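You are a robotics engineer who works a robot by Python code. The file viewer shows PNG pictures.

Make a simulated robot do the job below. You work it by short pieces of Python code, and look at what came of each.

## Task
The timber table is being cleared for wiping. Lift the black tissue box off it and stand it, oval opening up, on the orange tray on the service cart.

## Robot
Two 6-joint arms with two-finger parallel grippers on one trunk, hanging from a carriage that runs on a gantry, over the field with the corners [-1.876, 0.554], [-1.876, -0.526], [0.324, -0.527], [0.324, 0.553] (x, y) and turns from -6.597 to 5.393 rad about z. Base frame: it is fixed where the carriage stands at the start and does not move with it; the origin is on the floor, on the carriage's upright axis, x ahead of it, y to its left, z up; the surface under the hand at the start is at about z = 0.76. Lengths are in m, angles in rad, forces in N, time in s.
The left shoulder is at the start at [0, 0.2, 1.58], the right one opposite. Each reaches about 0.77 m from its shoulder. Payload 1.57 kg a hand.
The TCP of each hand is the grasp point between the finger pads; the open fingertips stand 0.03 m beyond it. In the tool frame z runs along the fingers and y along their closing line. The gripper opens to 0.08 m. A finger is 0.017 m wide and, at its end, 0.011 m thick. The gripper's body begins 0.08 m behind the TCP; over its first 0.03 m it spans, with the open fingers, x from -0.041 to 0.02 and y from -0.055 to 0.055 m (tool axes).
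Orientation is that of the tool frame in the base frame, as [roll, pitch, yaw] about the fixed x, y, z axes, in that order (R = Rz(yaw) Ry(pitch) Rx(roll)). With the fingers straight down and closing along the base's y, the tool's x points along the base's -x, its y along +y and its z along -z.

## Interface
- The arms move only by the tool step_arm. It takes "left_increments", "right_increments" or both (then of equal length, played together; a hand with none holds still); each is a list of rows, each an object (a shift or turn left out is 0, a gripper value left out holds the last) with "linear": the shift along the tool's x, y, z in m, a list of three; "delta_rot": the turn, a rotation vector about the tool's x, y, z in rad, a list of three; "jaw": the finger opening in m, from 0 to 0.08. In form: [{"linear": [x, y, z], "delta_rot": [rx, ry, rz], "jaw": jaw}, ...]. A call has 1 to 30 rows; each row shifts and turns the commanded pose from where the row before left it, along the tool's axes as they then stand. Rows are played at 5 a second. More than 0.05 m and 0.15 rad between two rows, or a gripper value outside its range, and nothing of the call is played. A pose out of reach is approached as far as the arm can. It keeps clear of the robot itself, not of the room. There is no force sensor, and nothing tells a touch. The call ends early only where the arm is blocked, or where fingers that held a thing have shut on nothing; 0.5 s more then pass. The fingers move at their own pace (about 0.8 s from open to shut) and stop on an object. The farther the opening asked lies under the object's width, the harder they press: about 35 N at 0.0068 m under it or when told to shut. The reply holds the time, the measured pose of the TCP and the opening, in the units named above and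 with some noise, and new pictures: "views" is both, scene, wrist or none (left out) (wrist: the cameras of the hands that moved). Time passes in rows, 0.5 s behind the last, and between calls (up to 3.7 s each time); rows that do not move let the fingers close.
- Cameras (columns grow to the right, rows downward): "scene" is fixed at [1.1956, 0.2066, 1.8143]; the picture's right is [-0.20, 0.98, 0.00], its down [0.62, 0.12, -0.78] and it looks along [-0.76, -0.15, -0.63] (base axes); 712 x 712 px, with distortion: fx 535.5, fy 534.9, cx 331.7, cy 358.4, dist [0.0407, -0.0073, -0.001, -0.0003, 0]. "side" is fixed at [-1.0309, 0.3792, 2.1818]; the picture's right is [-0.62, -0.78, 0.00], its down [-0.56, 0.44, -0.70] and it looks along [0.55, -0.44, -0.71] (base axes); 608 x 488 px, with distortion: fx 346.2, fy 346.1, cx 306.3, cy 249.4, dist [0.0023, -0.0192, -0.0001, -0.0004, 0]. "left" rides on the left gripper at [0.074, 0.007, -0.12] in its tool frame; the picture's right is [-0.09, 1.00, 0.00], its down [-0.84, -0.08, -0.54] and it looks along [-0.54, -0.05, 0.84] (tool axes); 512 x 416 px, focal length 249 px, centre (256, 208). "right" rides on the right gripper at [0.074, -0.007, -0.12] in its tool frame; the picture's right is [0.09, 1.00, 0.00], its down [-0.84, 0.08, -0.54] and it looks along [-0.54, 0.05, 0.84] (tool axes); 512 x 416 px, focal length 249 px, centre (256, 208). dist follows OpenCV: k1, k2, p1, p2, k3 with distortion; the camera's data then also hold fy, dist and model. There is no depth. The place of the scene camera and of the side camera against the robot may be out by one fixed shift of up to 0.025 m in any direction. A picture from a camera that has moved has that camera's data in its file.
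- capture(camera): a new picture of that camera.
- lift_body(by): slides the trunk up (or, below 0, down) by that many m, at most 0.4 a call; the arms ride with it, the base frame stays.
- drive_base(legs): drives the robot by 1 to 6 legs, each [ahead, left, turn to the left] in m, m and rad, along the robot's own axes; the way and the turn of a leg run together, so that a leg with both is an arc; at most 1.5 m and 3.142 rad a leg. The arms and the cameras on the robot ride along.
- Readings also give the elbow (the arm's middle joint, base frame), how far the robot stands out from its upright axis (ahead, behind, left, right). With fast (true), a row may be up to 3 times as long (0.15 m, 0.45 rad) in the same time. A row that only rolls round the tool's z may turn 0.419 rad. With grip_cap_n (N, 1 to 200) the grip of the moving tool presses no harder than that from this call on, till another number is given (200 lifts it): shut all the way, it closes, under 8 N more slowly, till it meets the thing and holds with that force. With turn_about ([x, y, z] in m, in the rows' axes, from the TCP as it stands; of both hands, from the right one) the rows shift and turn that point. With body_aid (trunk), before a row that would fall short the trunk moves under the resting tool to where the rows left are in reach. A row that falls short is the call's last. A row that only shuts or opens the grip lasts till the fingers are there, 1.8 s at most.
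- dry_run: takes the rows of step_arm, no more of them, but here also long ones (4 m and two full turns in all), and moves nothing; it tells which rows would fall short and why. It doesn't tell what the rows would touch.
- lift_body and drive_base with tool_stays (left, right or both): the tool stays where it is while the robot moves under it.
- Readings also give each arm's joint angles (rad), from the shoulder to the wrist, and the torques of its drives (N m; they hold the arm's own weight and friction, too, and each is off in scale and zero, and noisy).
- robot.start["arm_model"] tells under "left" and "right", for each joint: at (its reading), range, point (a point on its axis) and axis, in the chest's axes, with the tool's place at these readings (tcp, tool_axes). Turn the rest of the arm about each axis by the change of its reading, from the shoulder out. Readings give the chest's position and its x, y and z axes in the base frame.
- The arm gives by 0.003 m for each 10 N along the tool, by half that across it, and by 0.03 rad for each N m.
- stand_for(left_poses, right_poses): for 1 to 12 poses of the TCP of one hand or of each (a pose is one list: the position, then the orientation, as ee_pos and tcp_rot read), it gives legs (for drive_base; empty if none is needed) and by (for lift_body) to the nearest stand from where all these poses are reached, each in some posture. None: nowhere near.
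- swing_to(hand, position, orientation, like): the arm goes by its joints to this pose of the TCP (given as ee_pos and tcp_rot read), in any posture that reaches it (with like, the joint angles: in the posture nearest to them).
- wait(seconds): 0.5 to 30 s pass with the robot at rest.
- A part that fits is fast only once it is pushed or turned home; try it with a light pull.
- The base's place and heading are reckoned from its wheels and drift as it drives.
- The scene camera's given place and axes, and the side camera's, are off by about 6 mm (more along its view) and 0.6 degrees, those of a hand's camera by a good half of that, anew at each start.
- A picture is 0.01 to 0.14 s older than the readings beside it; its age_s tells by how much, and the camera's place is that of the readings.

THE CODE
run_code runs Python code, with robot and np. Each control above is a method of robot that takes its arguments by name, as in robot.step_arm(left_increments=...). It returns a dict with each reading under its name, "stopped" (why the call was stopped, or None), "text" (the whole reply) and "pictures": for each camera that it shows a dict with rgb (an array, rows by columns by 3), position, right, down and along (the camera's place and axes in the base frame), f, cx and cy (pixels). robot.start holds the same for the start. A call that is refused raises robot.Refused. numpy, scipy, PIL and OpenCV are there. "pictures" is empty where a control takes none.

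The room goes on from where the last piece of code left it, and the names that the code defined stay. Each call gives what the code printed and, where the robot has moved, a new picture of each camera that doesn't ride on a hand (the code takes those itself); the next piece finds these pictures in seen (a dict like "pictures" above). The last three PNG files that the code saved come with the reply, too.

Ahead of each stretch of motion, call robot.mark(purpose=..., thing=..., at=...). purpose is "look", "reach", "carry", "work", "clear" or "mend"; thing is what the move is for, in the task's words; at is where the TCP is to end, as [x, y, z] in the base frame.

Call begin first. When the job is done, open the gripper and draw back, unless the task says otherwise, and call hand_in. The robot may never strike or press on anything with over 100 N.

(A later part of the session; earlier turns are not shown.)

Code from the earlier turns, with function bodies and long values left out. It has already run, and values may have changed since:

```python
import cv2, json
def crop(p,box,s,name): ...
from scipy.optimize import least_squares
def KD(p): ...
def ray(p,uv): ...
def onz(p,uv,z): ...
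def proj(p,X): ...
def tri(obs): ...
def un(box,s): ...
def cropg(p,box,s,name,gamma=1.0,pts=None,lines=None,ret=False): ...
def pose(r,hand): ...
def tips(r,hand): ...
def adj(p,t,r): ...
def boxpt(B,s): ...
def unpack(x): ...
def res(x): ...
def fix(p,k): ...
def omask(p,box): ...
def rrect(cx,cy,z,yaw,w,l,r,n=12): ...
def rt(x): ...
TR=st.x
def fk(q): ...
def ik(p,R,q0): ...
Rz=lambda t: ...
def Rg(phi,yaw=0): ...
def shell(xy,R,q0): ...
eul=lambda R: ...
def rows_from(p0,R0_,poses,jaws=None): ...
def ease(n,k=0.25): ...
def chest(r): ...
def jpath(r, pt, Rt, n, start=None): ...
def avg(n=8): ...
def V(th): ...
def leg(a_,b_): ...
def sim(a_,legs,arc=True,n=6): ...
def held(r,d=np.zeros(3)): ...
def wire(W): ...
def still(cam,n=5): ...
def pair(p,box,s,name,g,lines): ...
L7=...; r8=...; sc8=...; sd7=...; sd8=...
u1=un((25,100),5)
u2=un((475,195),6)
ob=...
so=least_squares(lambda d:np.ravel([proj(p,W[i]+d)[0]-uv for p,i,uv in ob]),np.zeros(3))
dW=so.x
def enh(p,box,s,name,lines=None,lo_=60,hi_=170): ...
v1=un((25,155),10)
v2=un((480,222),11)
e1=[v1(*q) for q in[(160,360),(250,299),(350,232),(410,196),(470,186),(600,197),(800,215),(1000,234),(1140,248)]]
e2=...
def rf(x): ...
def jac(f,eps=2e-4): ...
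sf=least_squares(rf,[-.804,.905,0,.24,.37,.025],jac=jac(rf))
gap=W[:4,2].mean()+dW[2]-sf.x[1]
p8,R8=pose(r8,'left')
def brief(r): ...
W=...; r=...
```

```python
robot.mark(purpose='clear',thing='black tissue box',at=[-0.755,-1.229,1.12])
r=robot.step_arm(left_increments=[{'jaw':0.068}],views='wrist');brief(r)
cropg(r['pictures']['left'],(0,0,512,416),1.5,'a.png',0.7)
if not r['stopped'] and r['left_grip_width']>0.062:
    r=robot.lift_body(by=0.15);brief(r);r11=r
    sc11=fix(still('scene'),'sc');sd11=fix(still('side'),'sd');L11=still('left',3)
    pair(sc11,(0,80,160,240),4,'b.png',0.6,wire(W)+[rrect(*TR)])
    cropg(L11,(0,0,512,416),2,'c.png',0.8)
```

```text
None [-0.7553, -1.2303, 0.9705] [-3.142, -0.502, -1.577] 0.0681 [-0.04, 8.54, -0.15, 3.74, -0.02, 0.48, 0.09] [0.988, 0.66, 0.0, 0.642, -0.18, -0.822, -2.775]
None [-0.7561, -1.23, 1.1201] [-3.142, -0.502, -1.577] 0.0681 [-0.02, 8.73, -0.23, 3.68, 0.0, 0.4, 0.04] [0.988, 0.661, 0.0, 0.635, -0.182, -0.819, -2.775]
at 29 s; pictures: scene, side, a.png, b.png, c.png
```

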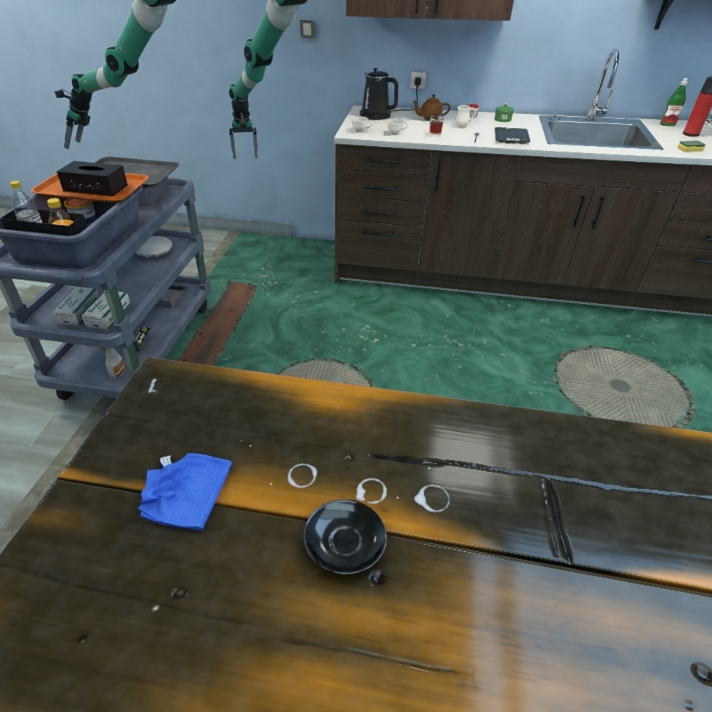

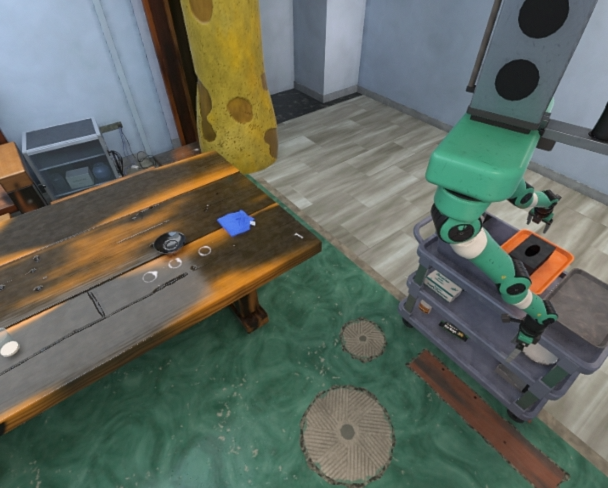

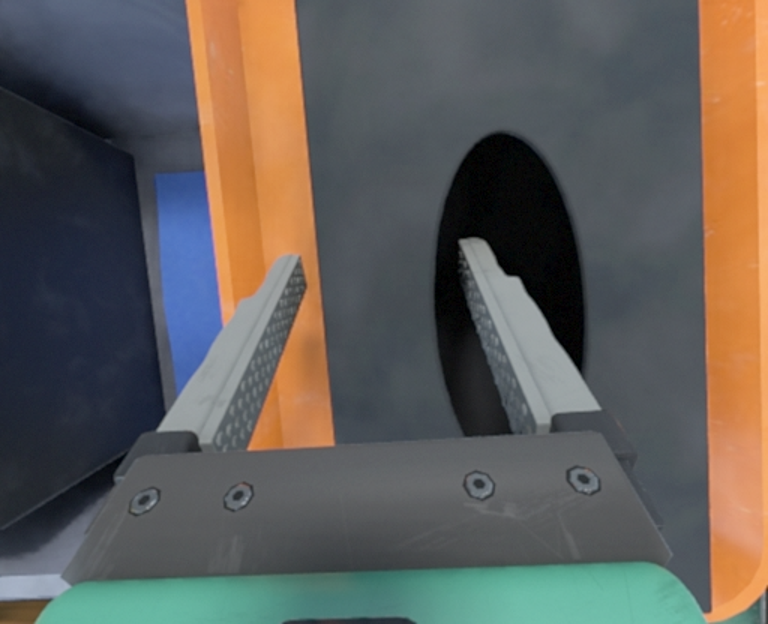

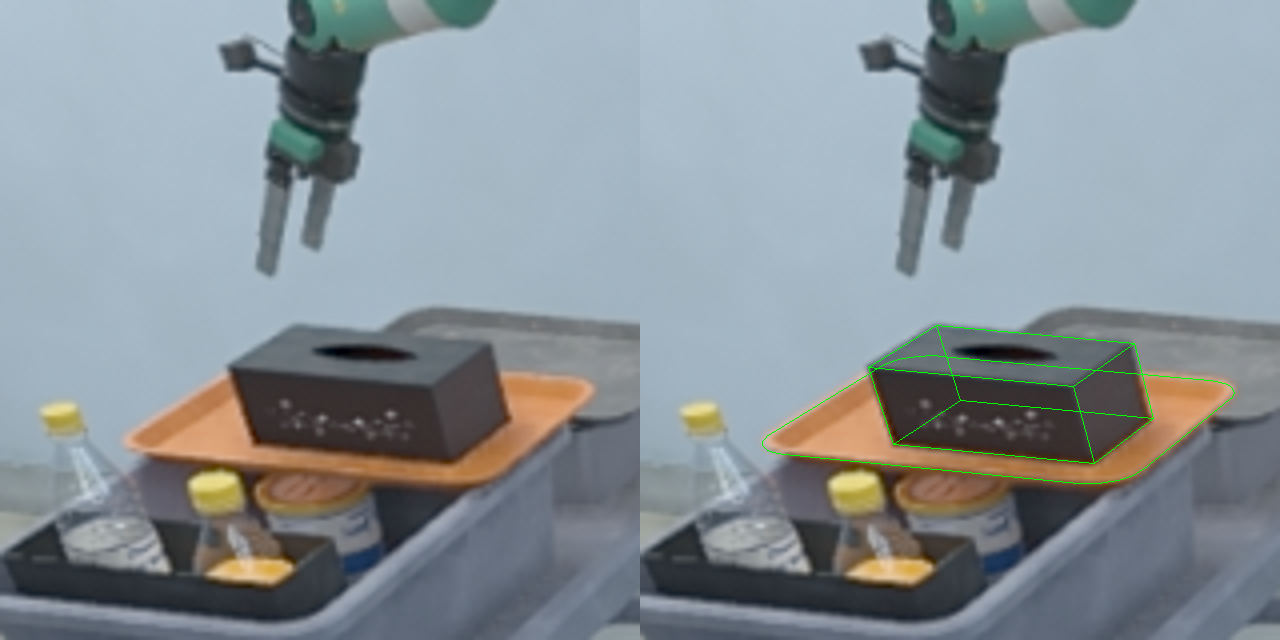

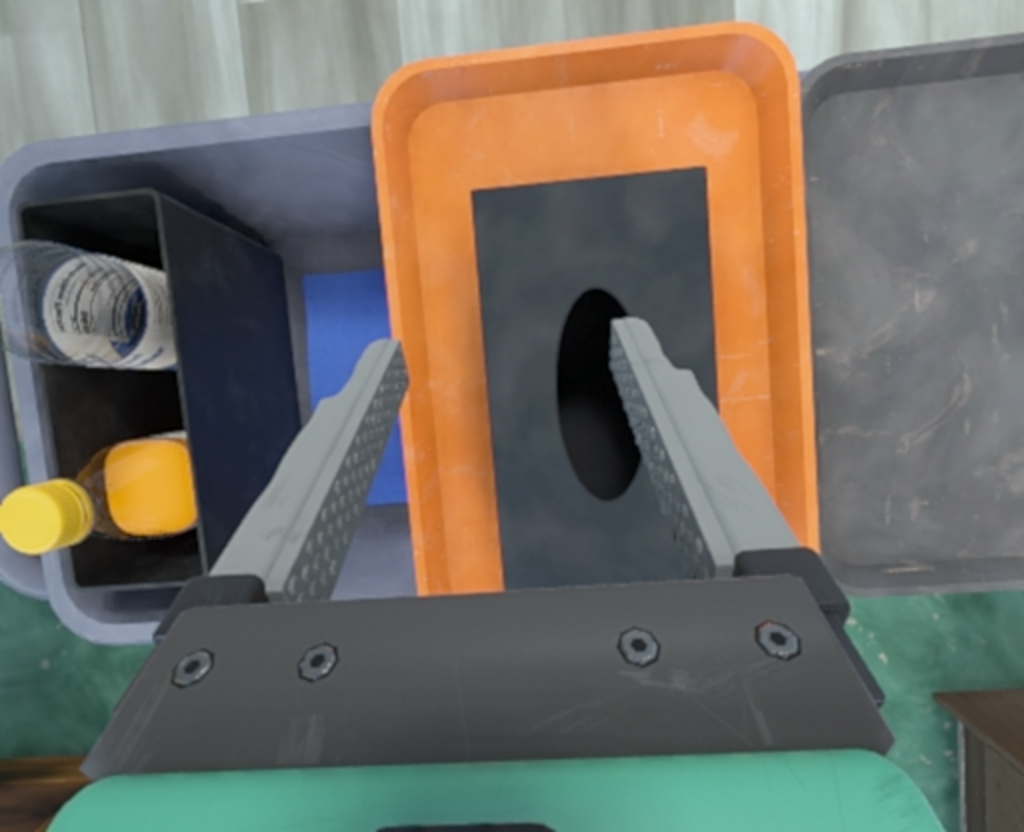

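Request:
hand_in()

```text
Handed in.
```

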